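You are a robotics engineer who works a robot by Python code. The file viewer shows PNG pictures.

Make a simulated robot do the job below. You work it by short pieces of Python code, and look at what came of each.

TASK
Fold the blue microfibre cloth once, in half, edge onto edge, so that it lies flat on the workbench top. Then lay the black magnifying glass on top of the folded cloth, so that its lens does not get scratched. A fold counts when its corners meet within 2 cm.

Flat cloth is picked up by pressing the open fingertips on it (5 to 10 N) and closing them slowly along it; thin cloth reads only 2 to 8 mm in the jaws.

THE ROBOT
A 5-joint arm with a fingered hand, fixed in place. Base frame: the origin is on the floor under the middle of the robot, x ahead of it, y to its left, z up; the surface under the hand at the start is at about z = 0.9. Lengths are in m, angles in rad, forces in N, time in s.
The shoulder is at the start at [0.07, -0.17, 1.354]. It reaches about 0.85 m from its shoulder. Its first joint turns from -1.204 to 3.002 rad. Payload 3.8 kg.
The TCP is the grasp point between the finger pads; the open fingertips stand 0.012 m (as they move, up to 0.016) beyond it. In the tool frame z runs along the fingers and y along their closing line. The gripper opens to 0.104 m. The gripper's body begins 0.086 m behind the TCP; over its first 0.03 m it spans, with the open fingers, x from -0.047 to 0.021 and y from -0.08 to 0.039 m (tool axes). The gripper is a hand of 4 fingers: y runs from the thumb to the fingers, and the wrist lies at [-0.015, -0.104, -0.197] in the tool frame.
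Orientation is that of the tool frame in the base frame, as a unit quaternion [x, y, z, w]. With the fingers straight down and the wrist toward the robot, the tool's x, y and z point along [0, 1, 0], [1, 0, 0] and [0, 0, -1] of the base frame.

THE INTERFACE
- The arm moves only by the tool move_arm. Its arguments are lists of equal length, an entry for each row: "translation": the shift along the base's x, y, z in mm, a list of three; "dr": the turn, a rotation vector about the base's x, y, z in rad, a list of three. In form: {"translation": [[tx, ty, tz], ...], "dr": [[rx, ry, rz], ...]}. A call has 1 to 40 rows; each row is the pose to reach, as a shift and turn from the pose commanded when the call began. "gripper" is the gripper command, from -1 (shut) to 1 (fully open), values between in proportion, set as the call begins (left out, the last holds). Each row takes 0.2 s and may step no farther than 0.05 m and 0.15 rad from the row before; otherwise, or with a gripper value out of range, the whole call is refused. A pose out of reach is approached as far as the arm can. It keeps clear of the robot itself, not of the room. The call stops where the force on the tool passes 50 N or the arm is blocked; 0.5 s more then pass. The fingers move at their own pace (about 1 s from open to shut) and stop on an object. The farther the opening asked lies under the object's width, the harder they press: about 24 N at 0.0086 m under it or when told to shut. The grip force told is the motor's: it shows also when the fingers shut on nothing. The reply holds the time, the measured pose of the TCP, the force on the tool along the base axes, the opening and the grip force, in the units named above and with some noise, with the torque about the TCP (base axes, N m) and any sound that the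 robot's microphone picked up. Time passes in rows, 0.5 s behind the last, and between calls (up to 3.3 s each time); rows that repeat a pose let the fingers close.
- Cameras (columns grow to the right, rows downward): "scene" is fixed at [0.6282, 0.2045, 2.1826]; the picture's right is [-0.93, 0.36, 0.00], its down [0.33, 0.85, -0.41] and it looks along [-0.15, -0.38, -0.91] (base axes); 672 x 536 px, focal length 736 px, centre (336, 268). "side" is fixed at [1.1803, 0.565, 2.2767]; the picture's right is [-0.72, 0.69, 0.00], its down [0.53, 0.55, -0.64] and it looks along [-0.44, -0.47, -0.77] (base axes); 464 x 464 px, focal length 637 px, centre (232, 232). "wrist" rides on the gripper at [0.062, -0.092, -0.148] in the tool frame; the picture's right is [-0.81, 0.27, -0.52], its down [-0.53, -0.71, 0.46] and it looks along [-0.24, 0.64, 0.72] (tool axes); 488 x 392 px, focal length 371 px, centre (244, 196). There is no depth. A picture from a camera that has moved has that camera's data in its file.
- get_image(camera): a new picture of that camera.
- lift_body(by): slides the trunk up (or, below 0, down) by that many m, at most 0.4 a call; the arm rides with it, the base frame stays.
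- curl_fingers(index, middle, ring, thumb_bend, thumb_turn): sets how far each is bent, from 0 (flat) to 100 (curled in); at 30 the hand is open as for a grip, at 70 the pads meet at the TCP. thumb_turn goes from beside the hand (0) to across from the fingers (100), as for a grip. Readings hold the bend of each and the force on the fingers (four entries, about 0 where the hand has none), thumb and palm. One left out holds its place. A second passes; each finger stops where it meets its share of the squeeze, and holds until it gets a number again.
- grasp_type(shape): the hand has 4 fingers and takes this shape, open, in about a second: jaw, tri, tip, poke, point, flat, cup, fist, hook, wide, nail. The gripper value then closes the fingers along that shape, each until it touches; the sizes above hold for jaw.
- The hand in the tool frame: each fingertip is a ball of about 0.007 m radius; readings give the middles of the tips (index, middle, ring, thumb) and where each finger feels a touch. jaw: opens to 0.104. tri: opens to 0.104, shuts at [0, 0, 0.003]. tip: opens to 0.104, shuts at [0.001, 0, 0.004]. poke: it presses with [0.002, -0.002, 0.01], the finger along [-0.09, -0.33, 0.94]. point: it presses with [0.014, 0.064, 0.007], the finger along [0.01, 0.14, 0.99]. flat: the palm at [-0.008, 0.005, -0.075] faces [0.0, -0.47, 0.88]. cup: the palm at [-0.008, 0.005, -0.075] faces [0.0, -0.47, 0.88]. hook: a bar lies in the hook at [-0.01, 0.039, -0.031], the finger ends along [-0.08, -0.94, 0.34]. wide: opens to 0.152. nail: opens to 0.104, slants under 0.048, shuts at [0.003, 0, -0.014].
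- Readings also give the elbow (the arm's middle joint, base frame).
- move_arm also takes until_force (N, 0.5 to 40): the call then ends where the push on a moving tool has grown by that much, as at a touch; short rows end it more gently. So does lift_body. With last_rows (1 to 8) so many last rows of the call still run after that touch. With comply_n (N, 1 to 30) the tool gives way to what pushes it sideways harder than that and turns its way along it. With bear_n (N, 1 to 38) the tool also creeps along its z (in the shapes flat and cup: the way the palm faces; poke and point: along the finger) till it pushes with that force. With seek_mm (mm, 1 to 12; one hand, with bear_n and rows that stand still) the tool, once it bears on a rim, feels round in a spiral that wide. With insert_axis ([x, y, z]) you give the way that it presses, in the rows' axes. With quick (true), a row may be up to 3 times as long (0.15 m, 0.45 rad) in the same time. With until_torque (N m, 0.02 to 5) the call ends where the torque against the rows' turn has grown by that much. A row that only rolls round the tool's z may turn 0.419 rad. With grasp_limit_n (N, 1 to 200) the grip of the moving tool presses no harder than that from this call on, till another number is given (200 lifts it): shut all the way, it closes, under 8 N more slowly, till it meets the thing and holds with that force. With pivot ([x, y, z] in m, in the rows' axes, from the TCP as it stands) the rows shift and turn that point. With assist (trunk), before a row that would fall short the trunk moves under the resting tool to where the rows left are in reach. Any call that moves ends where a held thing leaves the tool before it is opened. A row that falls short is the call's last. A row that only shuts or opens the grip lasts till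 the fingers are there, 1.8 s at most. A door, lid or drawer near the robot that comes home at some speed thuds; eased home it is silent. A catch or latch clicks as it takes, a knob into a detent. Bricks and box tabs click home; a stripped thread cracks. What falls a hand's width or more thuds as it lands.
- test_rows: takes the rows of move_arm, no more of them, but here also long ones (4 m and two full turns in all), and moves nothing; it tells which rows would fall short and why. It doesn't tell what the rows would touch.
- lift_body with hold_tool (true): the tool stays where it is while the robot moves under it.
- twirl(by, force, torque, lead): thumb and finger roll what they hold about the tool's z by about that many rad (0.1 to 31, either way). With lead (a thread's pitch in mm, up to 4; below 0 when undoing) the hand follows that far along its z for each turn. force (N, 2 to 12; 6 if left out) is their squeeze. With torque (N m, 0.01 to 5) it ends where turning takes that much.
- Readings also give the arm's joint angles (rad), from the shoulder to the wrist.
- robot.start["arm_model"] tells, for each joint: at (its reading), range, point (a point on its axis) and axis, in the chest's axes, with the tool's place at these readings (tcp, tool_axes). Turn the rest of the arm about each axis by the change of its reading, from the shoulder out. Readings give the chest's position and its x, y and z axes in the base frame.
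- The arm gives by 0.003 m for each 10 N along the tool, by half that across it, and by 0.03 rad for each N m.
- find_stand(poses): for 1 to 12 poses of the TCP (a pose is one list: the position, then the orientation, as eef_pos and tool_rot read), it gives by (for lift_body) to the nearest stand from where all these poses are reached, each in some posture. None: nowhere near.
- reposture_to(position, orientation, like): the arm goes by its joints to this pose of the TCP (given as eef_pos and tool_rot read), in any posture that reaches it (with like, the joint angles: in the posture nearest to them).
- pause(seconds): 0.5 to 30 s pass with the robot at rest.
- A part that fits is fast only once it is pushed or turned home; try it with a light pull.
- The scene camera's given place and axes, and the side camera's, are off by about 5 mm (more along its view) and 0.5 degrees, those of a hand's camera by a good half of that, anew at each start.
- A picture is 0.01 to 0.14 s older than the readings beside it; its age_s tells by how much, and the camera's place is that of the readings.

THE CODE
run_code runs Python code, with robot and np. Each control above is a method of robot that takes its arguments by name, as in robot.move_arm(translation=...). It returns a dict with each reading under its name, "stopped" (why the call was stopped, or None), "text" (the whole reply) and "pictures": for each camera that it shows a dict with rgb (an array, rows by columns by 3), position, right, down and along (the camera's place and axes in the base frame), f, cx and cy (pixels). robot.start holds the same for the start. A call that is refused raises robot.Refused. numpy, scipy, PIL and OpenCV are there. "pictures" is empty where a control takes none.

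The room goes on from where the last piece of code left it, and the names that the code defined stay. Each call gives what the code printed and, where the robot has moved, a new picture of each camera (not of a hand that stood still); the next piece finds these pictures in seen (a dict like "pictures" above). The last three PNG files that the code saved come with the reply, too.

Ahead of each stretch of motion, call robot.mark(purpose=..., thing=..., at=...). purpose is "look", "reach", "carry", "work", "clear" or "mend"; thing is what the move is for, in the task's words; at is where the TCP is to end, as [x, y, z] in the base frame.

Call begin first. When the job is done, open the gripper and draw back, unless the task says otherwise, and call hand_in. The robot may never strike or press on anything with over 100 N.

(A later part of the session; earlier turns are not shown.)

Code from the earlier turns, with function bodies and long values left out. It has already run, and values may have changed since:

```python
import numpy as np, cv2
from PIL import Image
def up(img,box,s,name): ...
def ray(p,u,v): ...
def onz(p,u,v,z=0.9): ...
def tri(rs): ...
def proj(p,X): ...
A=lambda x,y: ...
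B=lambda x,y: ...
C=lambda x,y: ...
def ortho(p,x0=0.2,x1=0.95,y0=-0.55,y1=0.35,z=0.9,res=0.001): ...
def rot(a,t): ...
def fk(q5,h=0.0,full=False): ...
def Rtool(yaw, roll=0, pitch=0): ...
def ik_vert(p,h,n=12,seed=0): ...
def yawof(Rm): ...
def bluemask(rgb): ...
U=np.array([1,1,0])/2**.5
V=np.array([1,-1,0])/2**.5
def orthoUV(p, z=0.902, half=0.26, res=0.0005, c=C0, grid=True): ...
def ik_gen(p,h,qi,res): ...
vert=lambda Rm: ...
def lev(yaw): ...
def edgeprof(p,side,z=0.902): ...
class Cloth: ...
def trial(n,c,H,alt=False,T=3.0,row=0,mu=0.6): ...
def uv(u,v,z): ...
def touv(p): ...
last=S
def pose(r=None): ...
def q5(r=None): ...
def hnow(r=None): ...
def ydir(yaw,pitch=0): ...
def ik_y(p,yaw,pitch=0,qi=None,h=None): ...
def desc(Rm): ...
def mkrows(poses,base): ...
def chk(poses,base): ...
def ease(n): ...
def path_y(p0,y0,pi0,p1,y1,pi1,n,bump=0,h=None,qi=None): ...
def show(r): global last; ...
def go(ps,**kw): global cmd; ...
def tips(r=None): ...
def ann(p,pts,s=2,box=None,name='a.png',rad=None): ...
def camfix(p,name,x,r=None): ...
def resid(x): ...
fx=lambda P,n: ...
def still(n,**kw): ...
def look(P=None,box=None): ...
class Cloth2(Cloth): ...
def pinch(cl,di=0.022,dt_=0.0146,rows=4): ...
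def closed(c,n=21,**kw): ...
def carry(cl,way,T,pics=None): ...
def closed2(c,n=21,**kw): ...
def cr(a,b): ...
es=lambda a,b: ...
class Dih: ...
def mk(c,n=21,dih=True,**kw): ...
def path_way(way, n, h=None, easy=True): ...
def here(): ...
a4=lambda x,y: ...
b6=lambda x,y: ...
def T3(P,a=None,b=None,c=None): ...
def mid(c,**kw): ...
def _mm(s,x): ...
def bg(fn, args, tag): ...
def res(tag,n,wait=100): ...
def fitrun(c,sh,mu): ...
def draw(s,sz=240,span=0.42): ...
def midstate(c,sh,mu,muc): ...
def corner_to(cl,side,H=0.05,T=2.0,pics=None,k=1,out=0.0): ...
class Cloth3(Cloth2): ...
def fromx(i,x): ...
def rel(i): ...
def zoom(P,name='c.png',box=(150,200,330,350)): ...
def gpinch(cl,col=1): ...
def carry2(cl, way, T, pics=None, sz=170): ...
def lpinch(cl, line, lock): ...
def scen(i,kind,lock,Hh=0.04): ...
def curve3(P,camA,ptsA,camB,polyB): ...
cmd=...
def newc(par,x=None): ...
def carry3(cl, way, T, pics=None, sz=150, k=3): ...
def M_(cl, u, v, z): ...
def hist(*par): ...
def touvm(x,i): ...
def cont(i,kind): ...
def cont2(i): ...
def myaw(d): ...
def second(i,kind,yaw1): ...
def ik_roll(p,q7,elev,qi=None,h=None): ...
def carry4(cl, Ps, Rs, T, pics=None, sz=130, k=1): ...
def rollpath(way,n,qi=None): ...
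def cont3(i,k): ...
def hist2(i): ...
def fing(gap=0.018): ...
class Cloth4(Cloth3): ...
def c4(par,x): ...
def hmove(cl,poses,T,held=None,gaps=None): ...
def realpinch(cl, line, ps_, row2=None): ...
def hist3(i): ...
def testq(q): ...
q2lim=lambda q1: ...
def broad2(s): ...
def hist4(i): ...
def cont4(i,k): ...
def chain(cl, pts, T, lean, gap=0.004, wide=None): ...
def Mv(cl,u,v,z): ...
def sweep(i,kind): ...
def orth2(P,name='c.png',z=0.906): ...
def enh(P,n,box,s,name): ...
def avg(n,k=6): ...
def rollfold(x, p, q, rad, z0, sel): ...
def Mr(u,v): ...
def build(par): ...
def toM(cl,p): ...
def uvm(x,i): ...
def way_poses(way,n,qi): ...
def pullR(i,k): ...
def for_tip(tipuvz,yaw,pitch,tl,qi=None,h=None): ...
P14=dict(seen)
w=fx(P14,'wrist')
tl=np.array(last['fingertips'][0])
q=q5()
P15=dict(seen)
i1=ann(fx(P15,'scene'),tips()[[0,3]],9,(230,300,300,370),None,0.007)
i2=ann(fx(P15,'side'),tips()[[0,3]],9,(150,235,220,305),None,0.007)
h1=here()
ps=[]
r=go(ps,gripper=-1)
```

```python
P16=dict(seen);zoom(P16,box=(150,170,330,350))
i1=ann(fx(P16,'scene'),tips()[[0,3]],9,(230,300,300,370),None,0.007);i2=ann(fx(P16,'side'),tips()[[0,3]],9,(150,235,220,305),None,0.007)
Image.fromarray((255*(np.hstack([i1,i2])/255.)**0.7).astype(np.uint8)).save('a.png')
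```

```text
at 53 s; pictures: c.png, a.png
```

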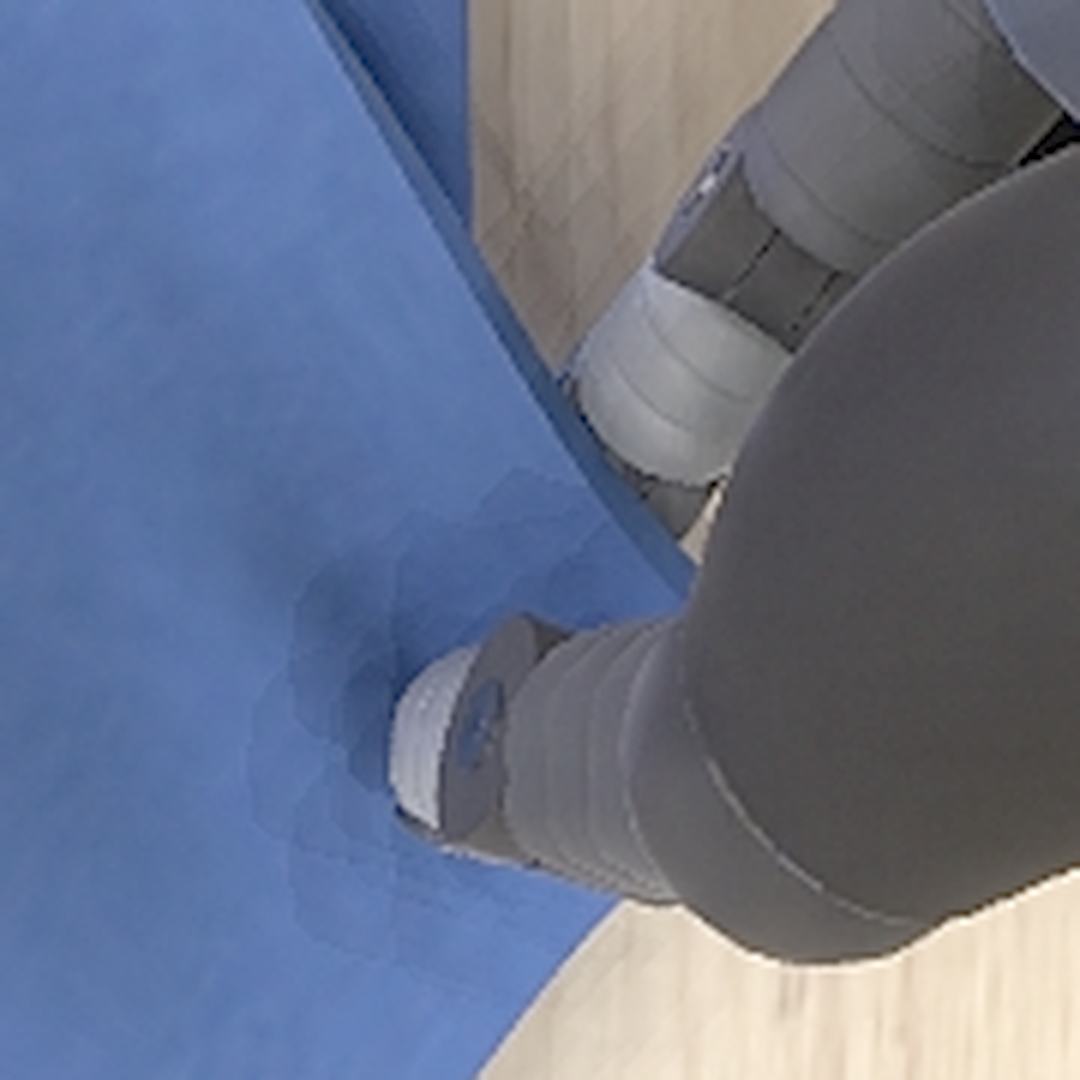

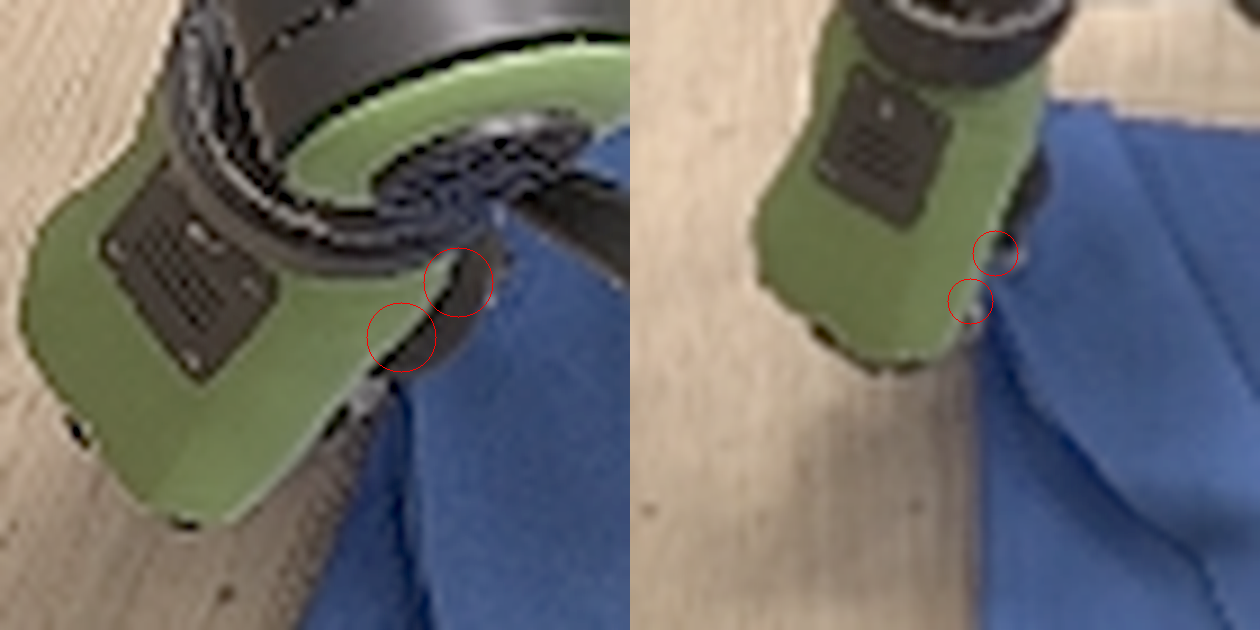

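```python
ps=path_way([here(),(-0.071,-0.012,0.944,4,-17),(-0.083,-0.055,0.947,-8,-4),(-0.094,-0.09,0.943,-16,5)],10)
print(desc(ps[-1][1]),chk(ps,cmd));t=robot.test_rows(**mkrows(ps,cmd))['text'];print(t)
if t.startswith('every'): r=go(ps)
```

```text
yaw -16.0 pitch 5.0 roll 8.5 (np.float64(0.014400604451671805), 0.1133874434592493)
every row is in reach
fingertips at the last pose, as now bent (base frame): [[0.473, -0.183, 0.939], [0.456, -0.196, 0.987], [0.448, -0.212, 0.994], [0.457, -0.18, 0.938]]
t 55.1 stop None uvz [-0.0948 -0.0903  0.9438] yaw -15.8 pitch 4.5 roll 8.3 F [-0.9, -0.4, 0.2] T [-0.02, 0.01, -0.01] w 0.0 ff 7.0 [0.0, 0.1, 0.0, 0.0, 0.0, 0.1] bend [67.0, 100.0, 100.0, 70.0, 100.0]
  tips uvz [[-0.0897, -0.0867, 0.9403], [-0.1136, -0.0872, 0.9993], [-0.1295, -0.0815, 1.0049], [-0.0995, -0.0986, 0.9389]]
at 55 s; pictures: scene, wrist, side
```

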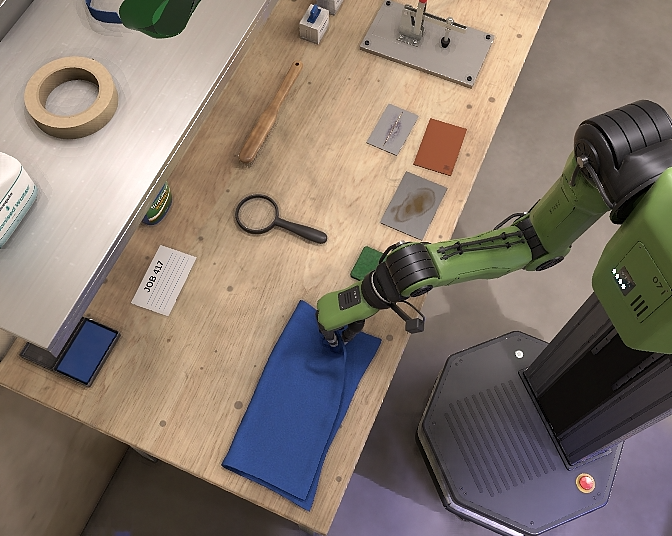

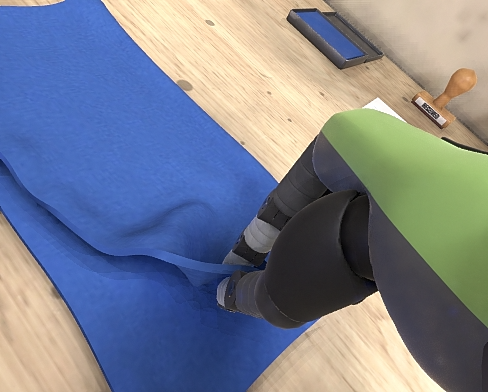

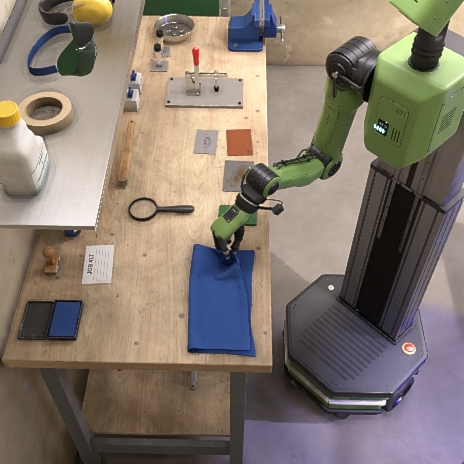

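```python
P17=dict(seen)
def look2(P):
    ann(fx(P,'scene'),[],4,(190,270,420,530),'a.png');ann(fx(P,'side'),[],7,(165,225,285,370),'b.png');ann(fx(P,'wrist'),[],2,None,'c.png')
look2(P17)
```

```text
at 55 s; pictures: a.png, b.png, c.png
```

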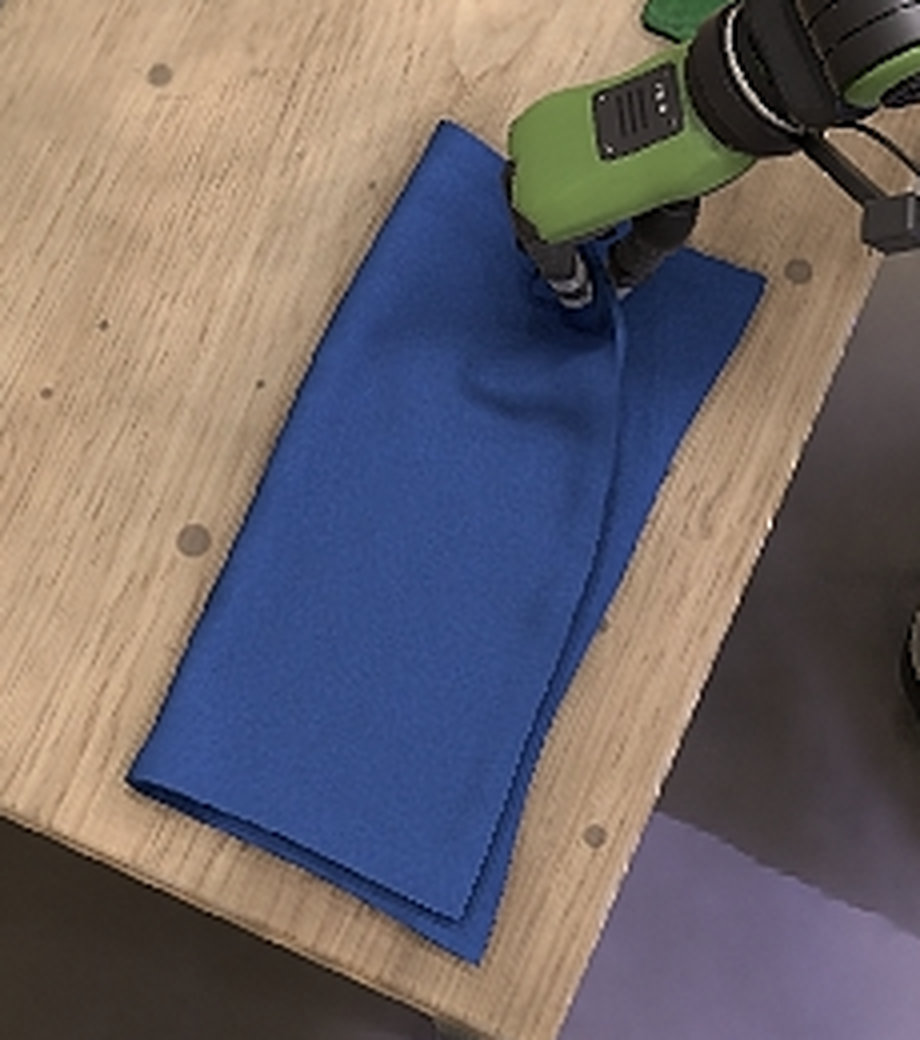

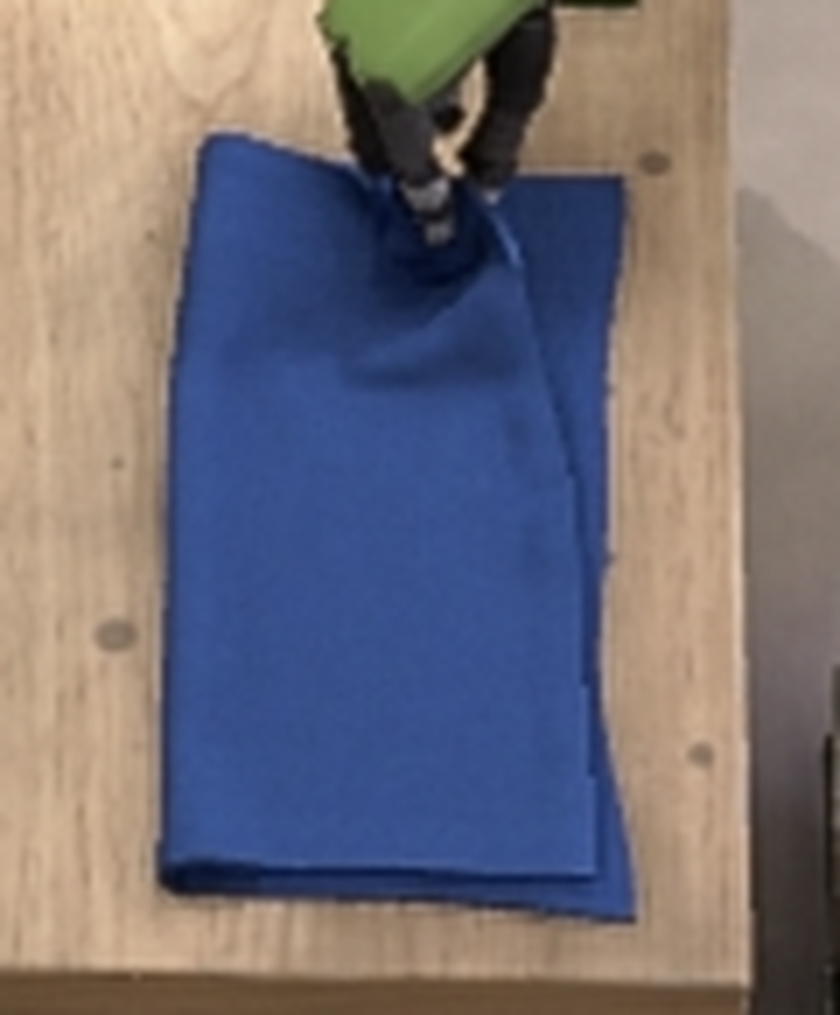

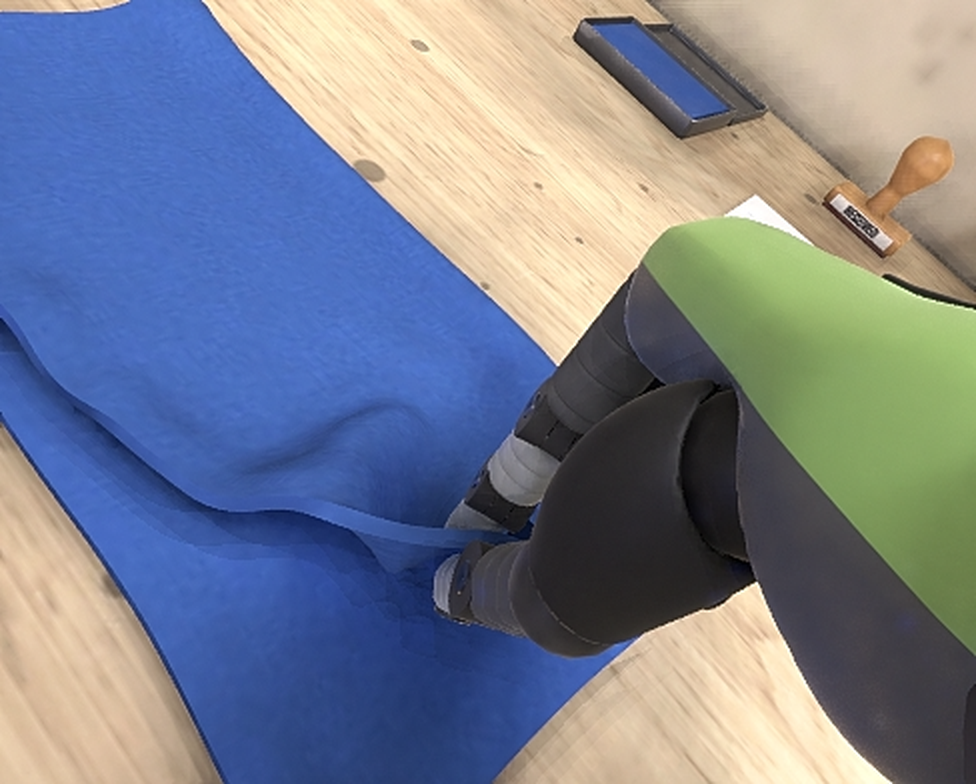

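```python
def T4(P,a=None,b=None,c=None):
    rs=[]
    if a: rs.append(ray(fx(P,'scene'),190+a[0]/4,270+a[1]/4))
    if b: rs.append(ray(fx(P,'side'),165+b[0]/7,225+b[1]/7))
    if c: rs.append(ray(fx(P,'wrist'),*C(*c)))
    X,e=tri(rs); return touv(X),e
print('F',T4(P17,(461,920),(597,875)),'L',T4(P17,(478,966),(636,919)),'N',T4(P17,(767,279),(625,177)))
print('foldL',T4(P17,(125,778),(158,877)),'foldR',T4(P17,(443,119),(203,135)))
def orth3(P,name='c.png',z=0.906,n='scene'):
    im=orthoUV(fx(P,n),z,0.2,0.0003,c=uv(0.02,-0.07,0.9),grid=False)[250:1100]
    for t in np.arange(-0.16,0.21,0.02):
        c_=int(round((0.22-t)/0.0003));cv2.line(im,(c_,0),(c_,8),(255,255,0),1);cv2.putText(im,'%.2f'%t,(c_-18,20),0,0.4,(255,0,0),1)
    for t in np.arange(-0.18,0.05,0.02):
        r_=int(round((0.13-t)/0.0003))-250;cv2.line(im,(0,r_),(im.shape[1],r_),(255,255,0),1) if abs(t+0.16)<1e-6 or abs(t)<1e-6 else None;cv2.putText(im,'%.2f'%t,(2,r_+4),0,0.4,(255,0,0),1)
    Image.fromarray(im).save(name)
orth3(P17,'a.png')
```

```text
F (array([ 0.1683, -0.1501,  0.9091]), [0.0001, 0.0001]) L (array([ 0.1815, -0.1637,  0.9027]), [0.0001, 0.0001]) N (array([-0.1409, -0.1607,  0.9053]), [0.0002, 0.0002])
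foldL (array([0.1732, 0.0017, 0.911 ]), [0.0007, 0.0007]) foldR (array([-0.1486,  0.0038,  0.917 ]), [0.0003, 0.0003])
at 55 s; pictures: a.png
```

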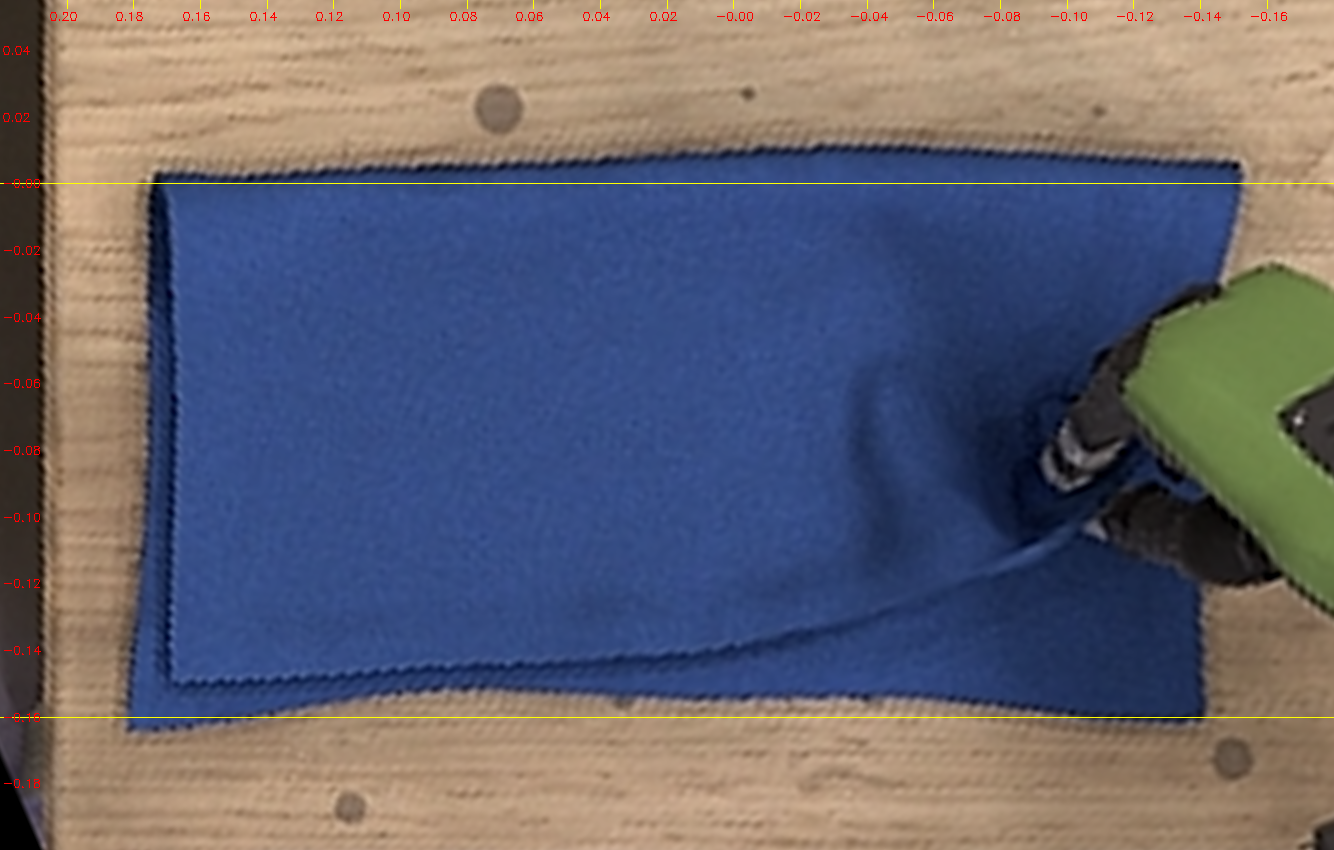

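```python
ps=path_way([here(),(-0.104,-0.113,0.934,-21,8),(-0.114,-0.133,0.925,-25,10)],6)
print(desc(ps[-1][1]),chk(ps,cmd));t=robot.test_rows(**mkrows(ps,cmd))['text'];print(t)
if t.startswith('every'): r=go(ps)
```

```text
yaw -25.0 pitch 10.0 roll 22.0 (np.float64(0.01033143431471141), 0.05787256693961622)
every row is in reach
fingertips at the last pose, as now bent (base frame): [[0.429, -0.166, 0.922], [0.4, -0.189, 0.974], [0.391, -0.205, 0.975], [0.415, -0.163, 0.919]]
t 56.9 stop None uvz [-0.1119 -0.1328  0.9257] yaw -24.9 pitch 9.8 roll 21.8 F [-0.3, -0.6, -0.5] T [-0.02, 0.05, -0.03] w 0.0 ff 7.0 [0.0, 0.0, 0.1, 0.0, 0.0, 0.1] bend [67.0, 100.0, 100.0, 70.0, 100.0]
  tips uvz [[-0.1065, -0.1286, 0.9234], [-0.1441, -0.1322, 0.9747], [-0.1616, -0.1286, 0.976], [-0.1141, -0.1416, 0.92]]
at 57 s; pictures: scene, wrist, side
```

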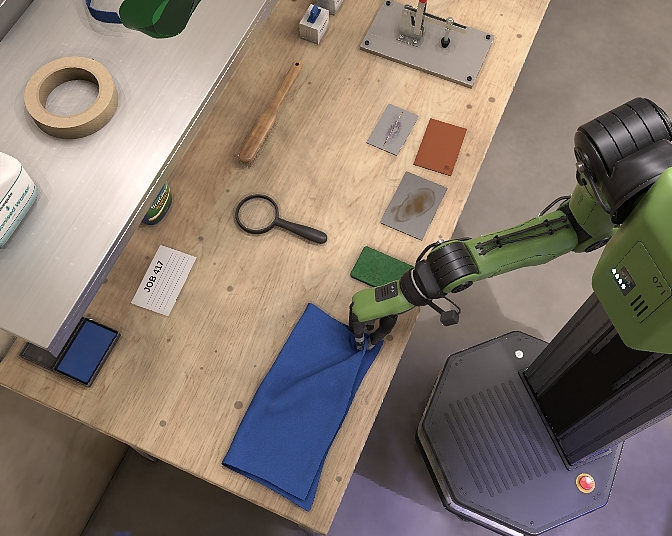

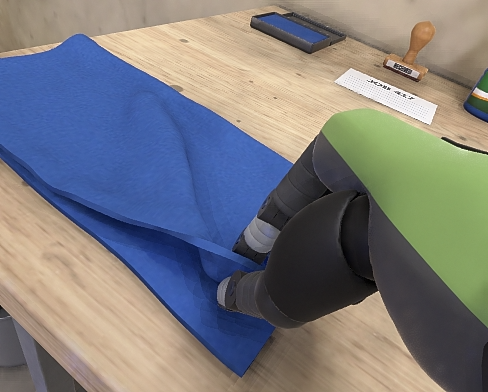

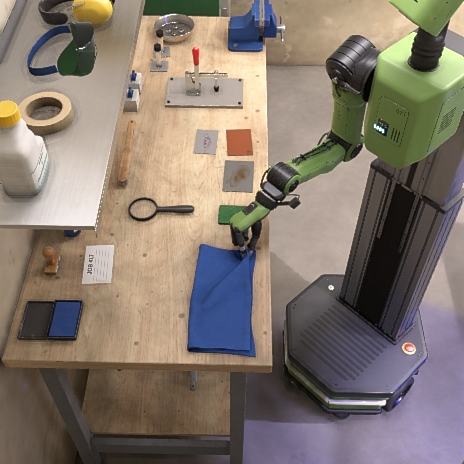

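```python
P18=dict(seen);look2(P18);orth3(P18,'a.png')
```

```text
at 57 s; pictures: b.png, c.png, a.png
```

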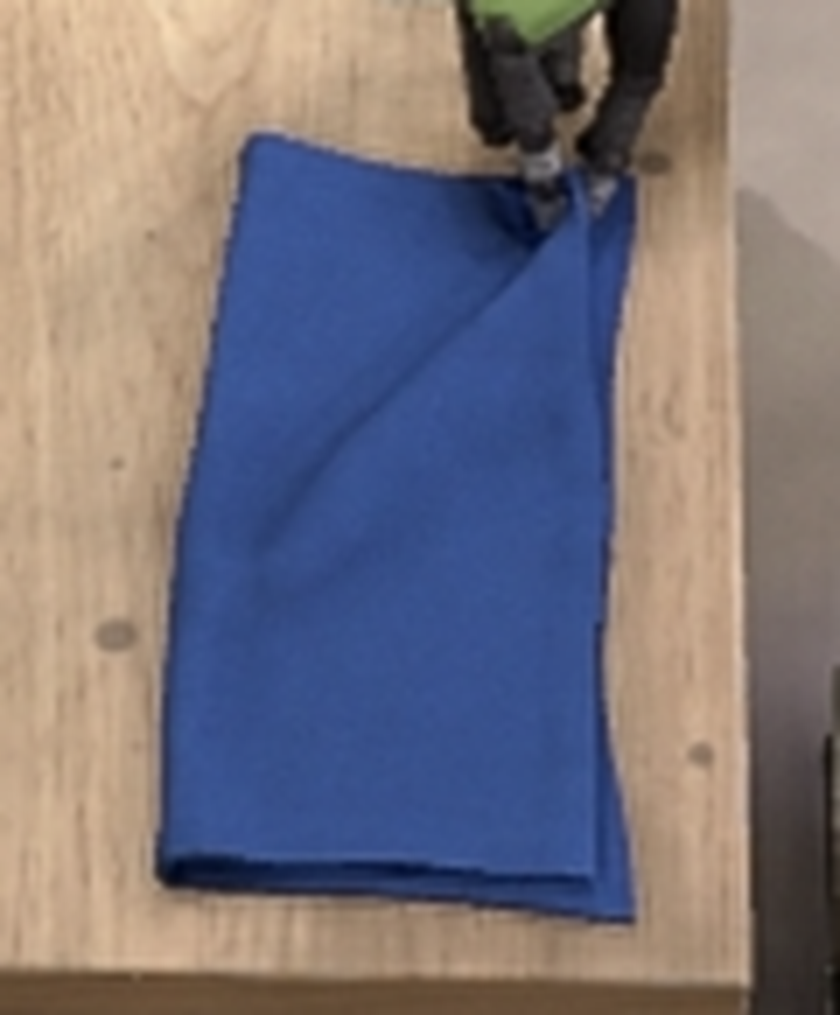

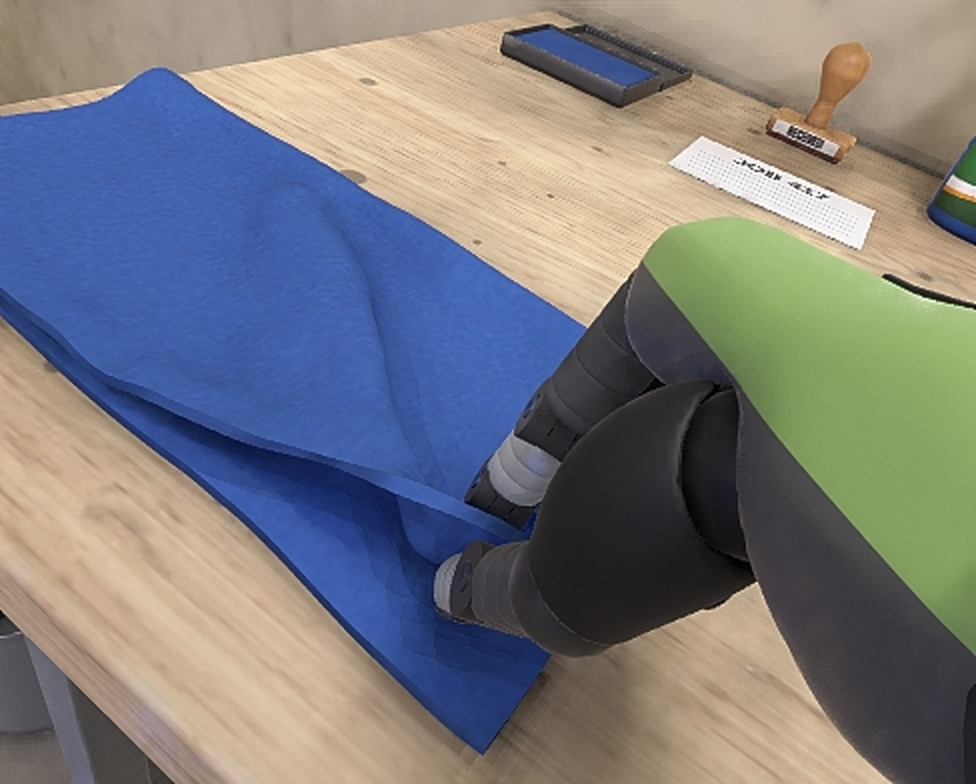

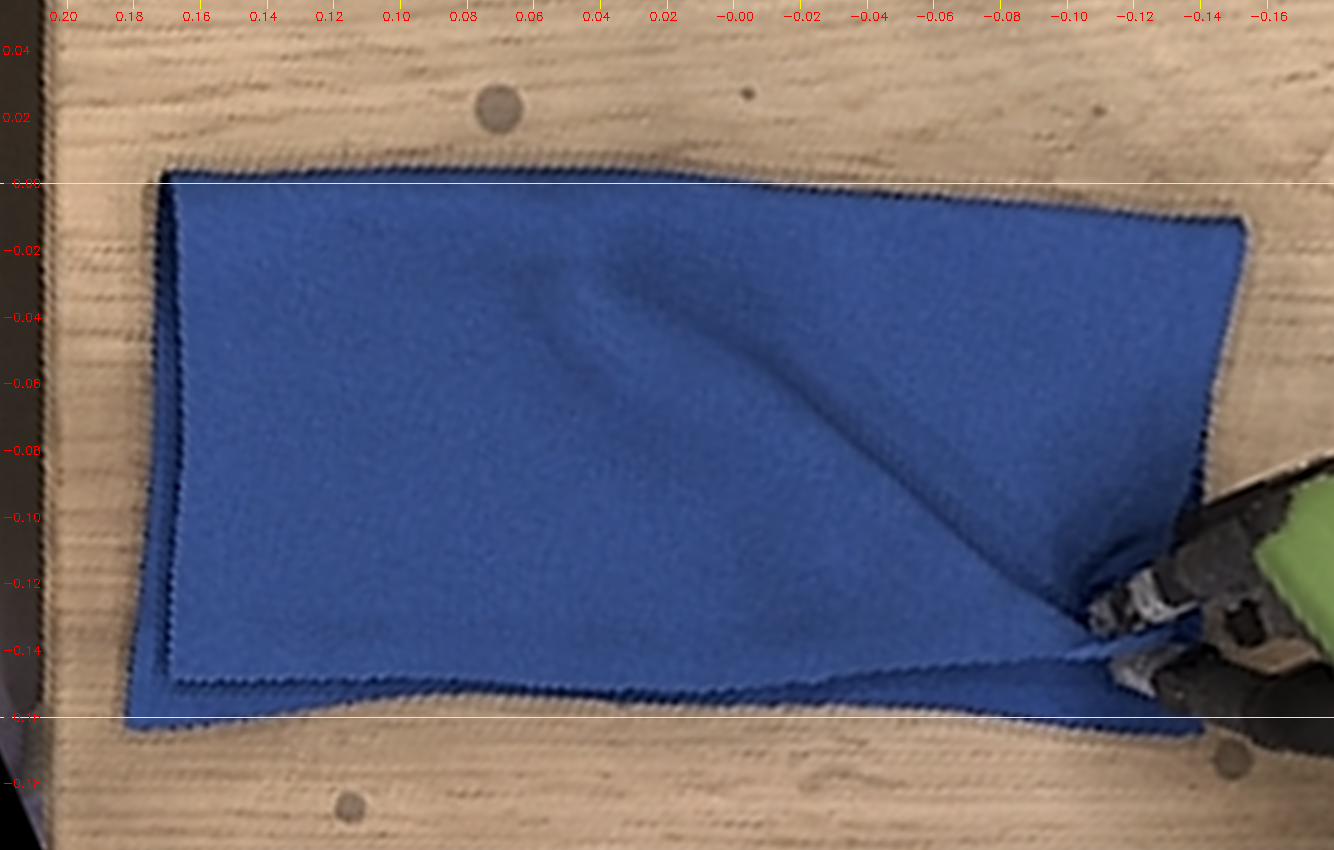

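```python
robot.mark(purpose='reach',thing='blue microfibre cloth (left corner, to line it up)',at=uv(0.14,-0.135,0.92).tolist())
h1=here();tl=np.array([0.0,0.0168,0.0031])
pF,RF=for_tip((0.148,-0.128,0.94),15,-25,tl,np.array([0.7,-0.25,1.2,-1.5,-0.2]));eF=touv(pF);print(eF,desc(RF),ik_y(pF,15,-25,np.array([0.7,-0.25,1.2,-1.5,-0.2]))[0])
up1=path_way([h1,(h1[0],h1[1]-0.001,h1[2]+0.005,h1[3],h1[4]-1)],2)
ps=up1+path_way([(h1[0],h1[1]-0.001,h1[2]+0.005,h1[3],h1[4]-1),(h1[0]-0.002,h1[1]-0.010,0.955,-22,5),(-0.06,-0.13,0.985,-10,-5),(0.07,-0.125,0.98,6,-19),(*eF,15,-25)],14)
print(chk(ps,cmd));t=robot.test_rows(**mkrows(ps,cmd))['text'];print(t)
if t.startswith('every'): r=go(ps,gripper=-0.62)
```

```text
[ 0.1356 -0.1345  0.9499] yaw 15.0 pitch -25.0 roll 11.2 [ 0.763  -0.247   1.0072 -1.5846 -0.0061]
(np.float64(0.027050819008838618), 0.10921026154459244)
every row is in reach
fingertips at the last pose, as now bent (base frame): [[0.601, 0.014, 0.944], [0.624, -0.003, 1.001], [0.63, -0.02, 1.005], [0.588, 0.008, 0.95]]
t 60.6 stop None uvz [ 0.1343 -0.134   0.9502] yaw 15.2 pitch -25.4 roll 11.0 F [-0.3, 0.0, -0.3] T [0.0, 0.01, 0.0] w 0.0212 ff 0.0 [0.1, 0.0, 0.0, 0.1, 0.1, 0.1] bend [62.0, 93.0, 95.0, 62.0, 100.0]
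  tips uvz [[0.1462, -0.1274, 0.9395], [0.1384, -0.111, 0.9923], [0.1297, -0.0962, 0.9987], [0.119, -0.1433, 0.9553]]
at 61 s; pictures: scene, wrist, side
```

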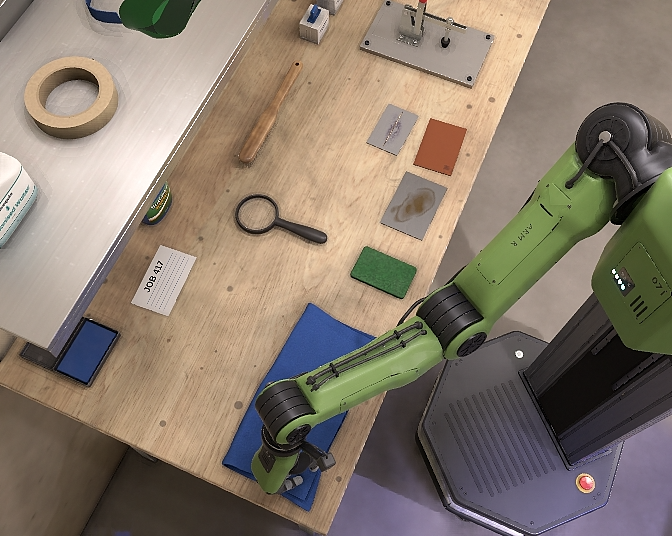

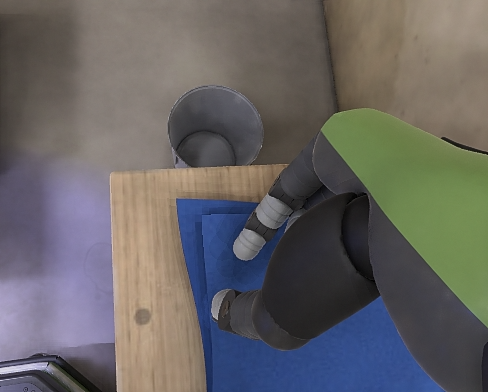

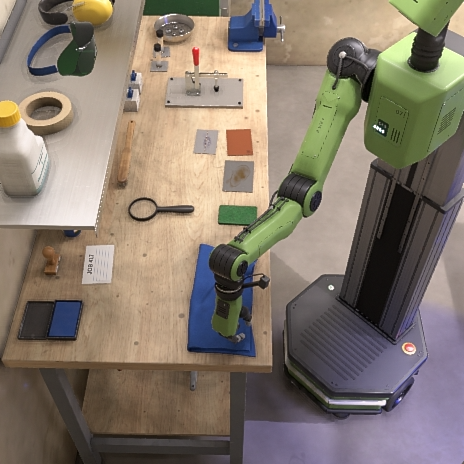

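```python
P19=dict(seen);look2(P19);orth3(P19,'a.png')
```

```text
at 61 s; pictures: b.png, c.png, a.png
```

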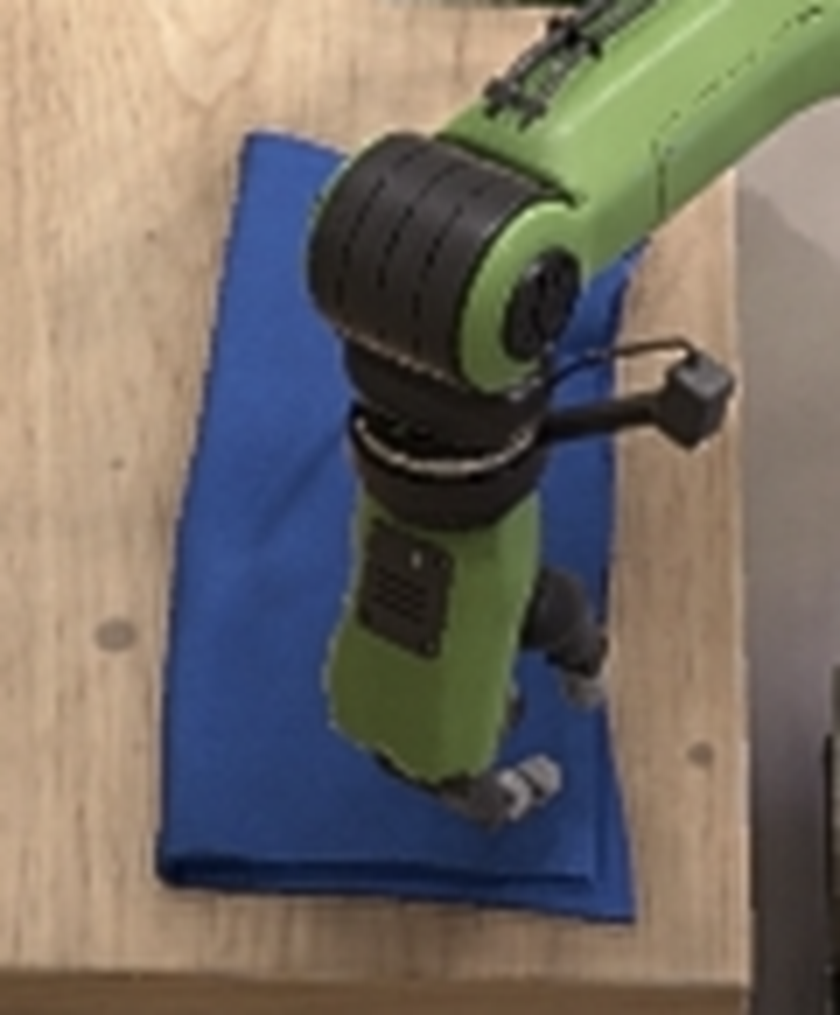

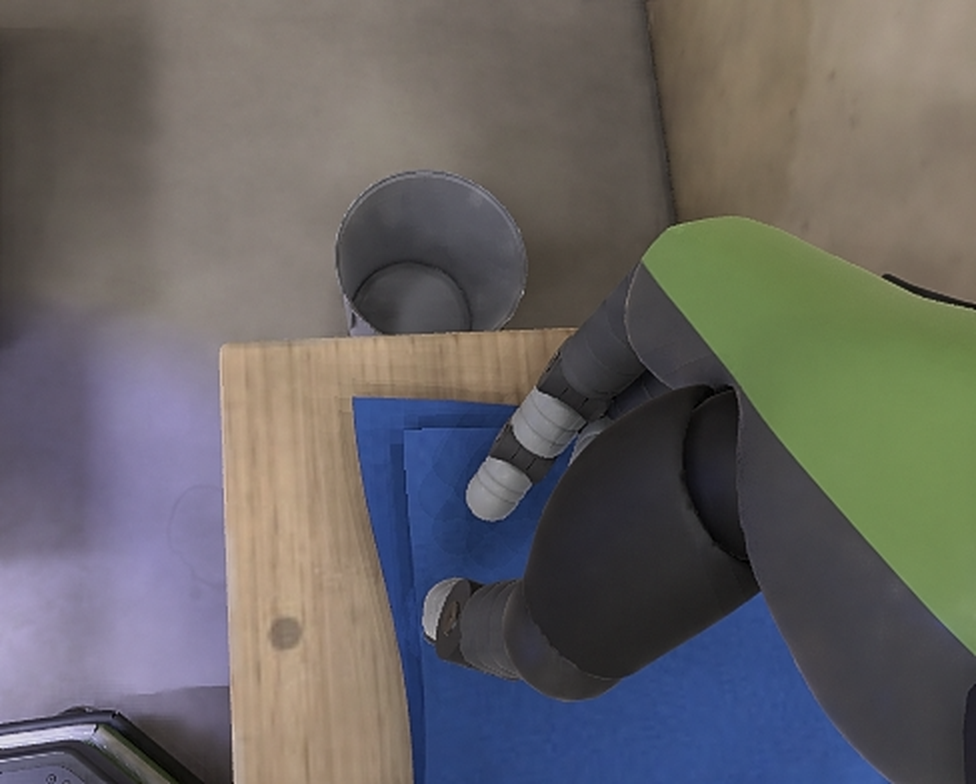

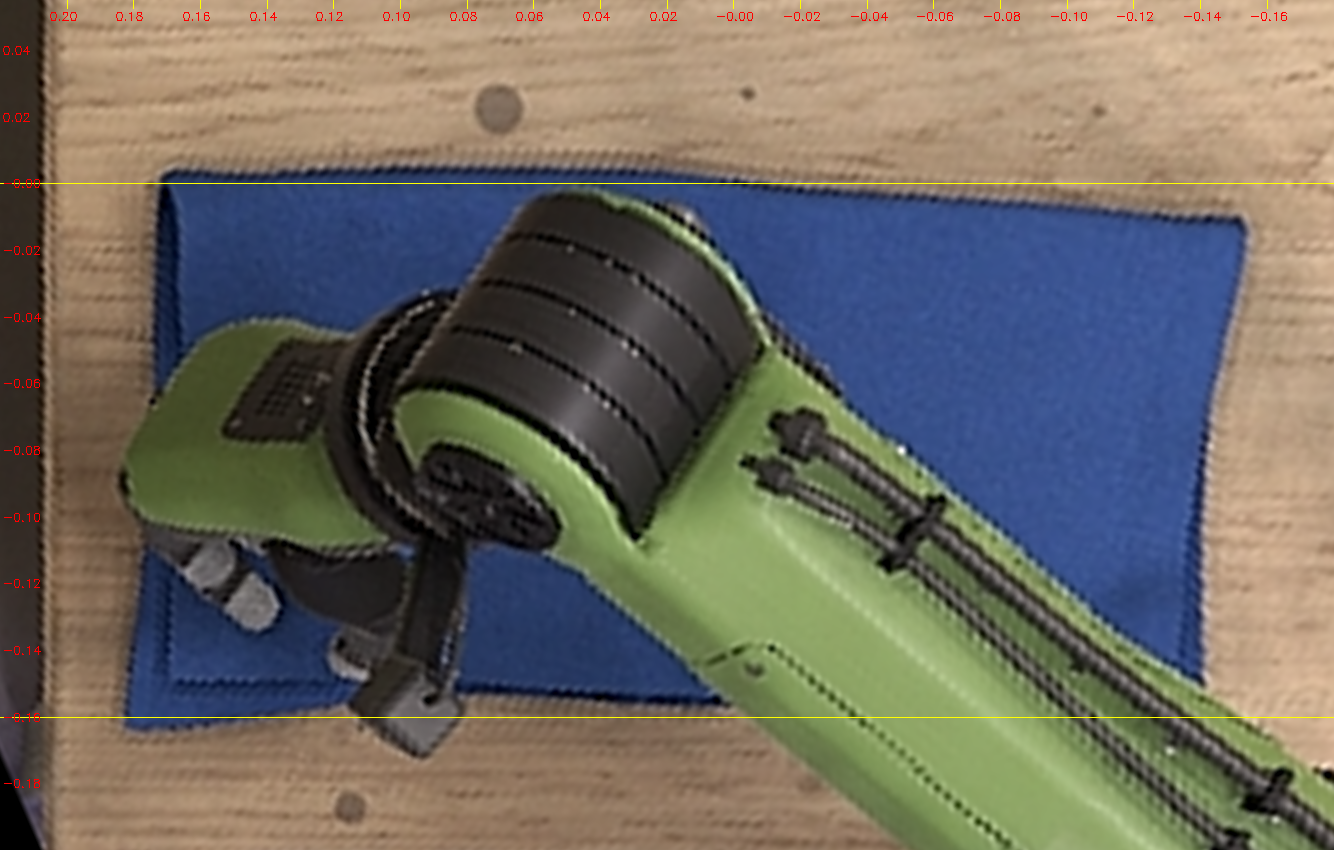

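```python
w=fx(P19,'wrist');Fq=touv(onz(w,*C(404,430),0.909));Lq=touv(onz(w,*C(353,397),0.904));print(Fq,Lq,np.linalg.norm((Fq-Lq)[:2]))
tl=np.array(last['fingertips'][0]);q=q5()
ps=[for_tip((0.148,-0.129,z),15,-25,tl,q) for z in(0.928,0.921,0.9165,0.9125)]
r=go(ps,until_force=1.5)
robot.mark(purpose='work',thing='blue microfibre cloth (line up the left corners)',at=(pose()[0]+0.012*(U-V)).tolist())
h1=here()
ps=[(lambda p:(p,ik_y(p,h1[3],h1[4])[1]))(uv(h1[0]+d,h1[1]-d,h1[2])) for d in(0.002,0.004,0.006)]
t=robot.test_rows(**mkrows(ps,cmd))['text'];print(t)
if t.startswith('every'): r=go(ps,bear_n=1.5,insert_axis=[0,0,-1])
```

```text
[ 0.1714 -0.1466  0.909 ] [ 0.1833 -0.1609  0.904 ] 0.01863583181503871
t 62.7 stop stopped in row 4: the force on the tool changed by as much as was asked; the commanded pose now lies on the row's line, as far along as the tool got uvz [ 0.1346 -0.1354  0.9221] yaw 15.3 pitch -25.5 roll 10.9 F [-0.6, 0.4, 1.5] T [0.04, -0.03, 0.03] w 0.021 ff 0.0 [0.1, 0.0, 0.1, 0.0, 0.0, 0.0] bend [62.0, 93.0, 95.0, 62.0, 100.0]
  tips uvz [[0.1465, -0.1289, 0.9114], [0.1388, -0.1124, 0.9642], [0.1301, -0.0976, 0.9706], [0.1192, -0.1447, 0.9272]]
every row is in reach
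fingertips at the last pose, as now bent (base frame): [[0.611, 0.025, 0.912], [0.617, 0.007, 0.965], [0.621, -0.01, 0.97], [0.581, 0.016, 0.928]]
t 63.8 stop None uvz [ 0.1395 -0.1415  0.9242] yaw 15.4 pitch -25.3 roll 11.4 F [-0.1, 0.5, 1.6] T [0.03, 0.02, 0.0] w 0.0202 ff 0.2 [0.0, 0.0, 0.1, 0.0, 0.1, 0.0] bend [62.0, 93.0, 95.0, 62.0, 100.0]
  tips uvz [[0.1518, -0.1353, 0.9135], [0.1435, -0.1183, 0.9662], [0.1348, -0.1034, 0.9725], [0.1242, -0.1508, 0.9293]]
at 64 s; pictures: scene, wrist, side
```

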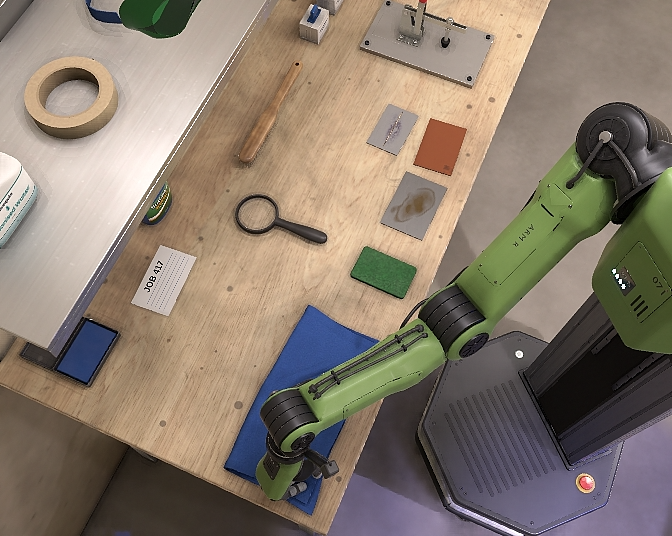

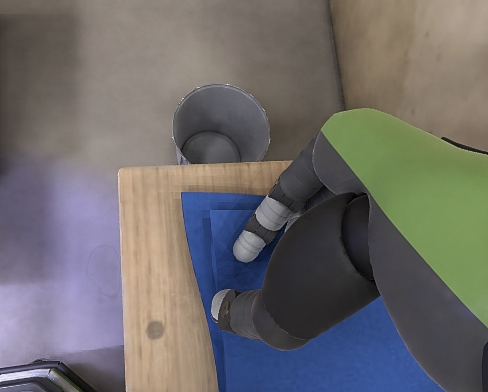

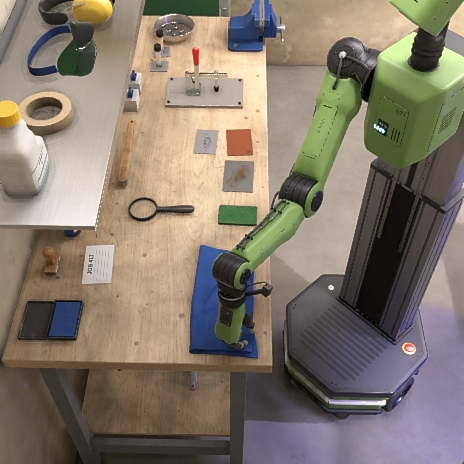

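```python
P20=dict(seen)
def orthW(P): return orthoUV(fx(P,'wrist'),0.906,0.05,0.000167,c=uv(0.16,-0.14,0.9),grid=False)
a,b=orthW(P19),orthW(P20)
for im in(a,b):
    for k in range(0,600,60): cv2.line(im,(k,0),(k,600),(255,255,0),1);cv2.line(im,(0,k),(600,k),(255,255,0),1)
Image.fromarray(np.hstack([a,b])).save('b.png');orth3(P20,'a.png')
```

```text
at 64 s; pictures: b.png, a.png
```

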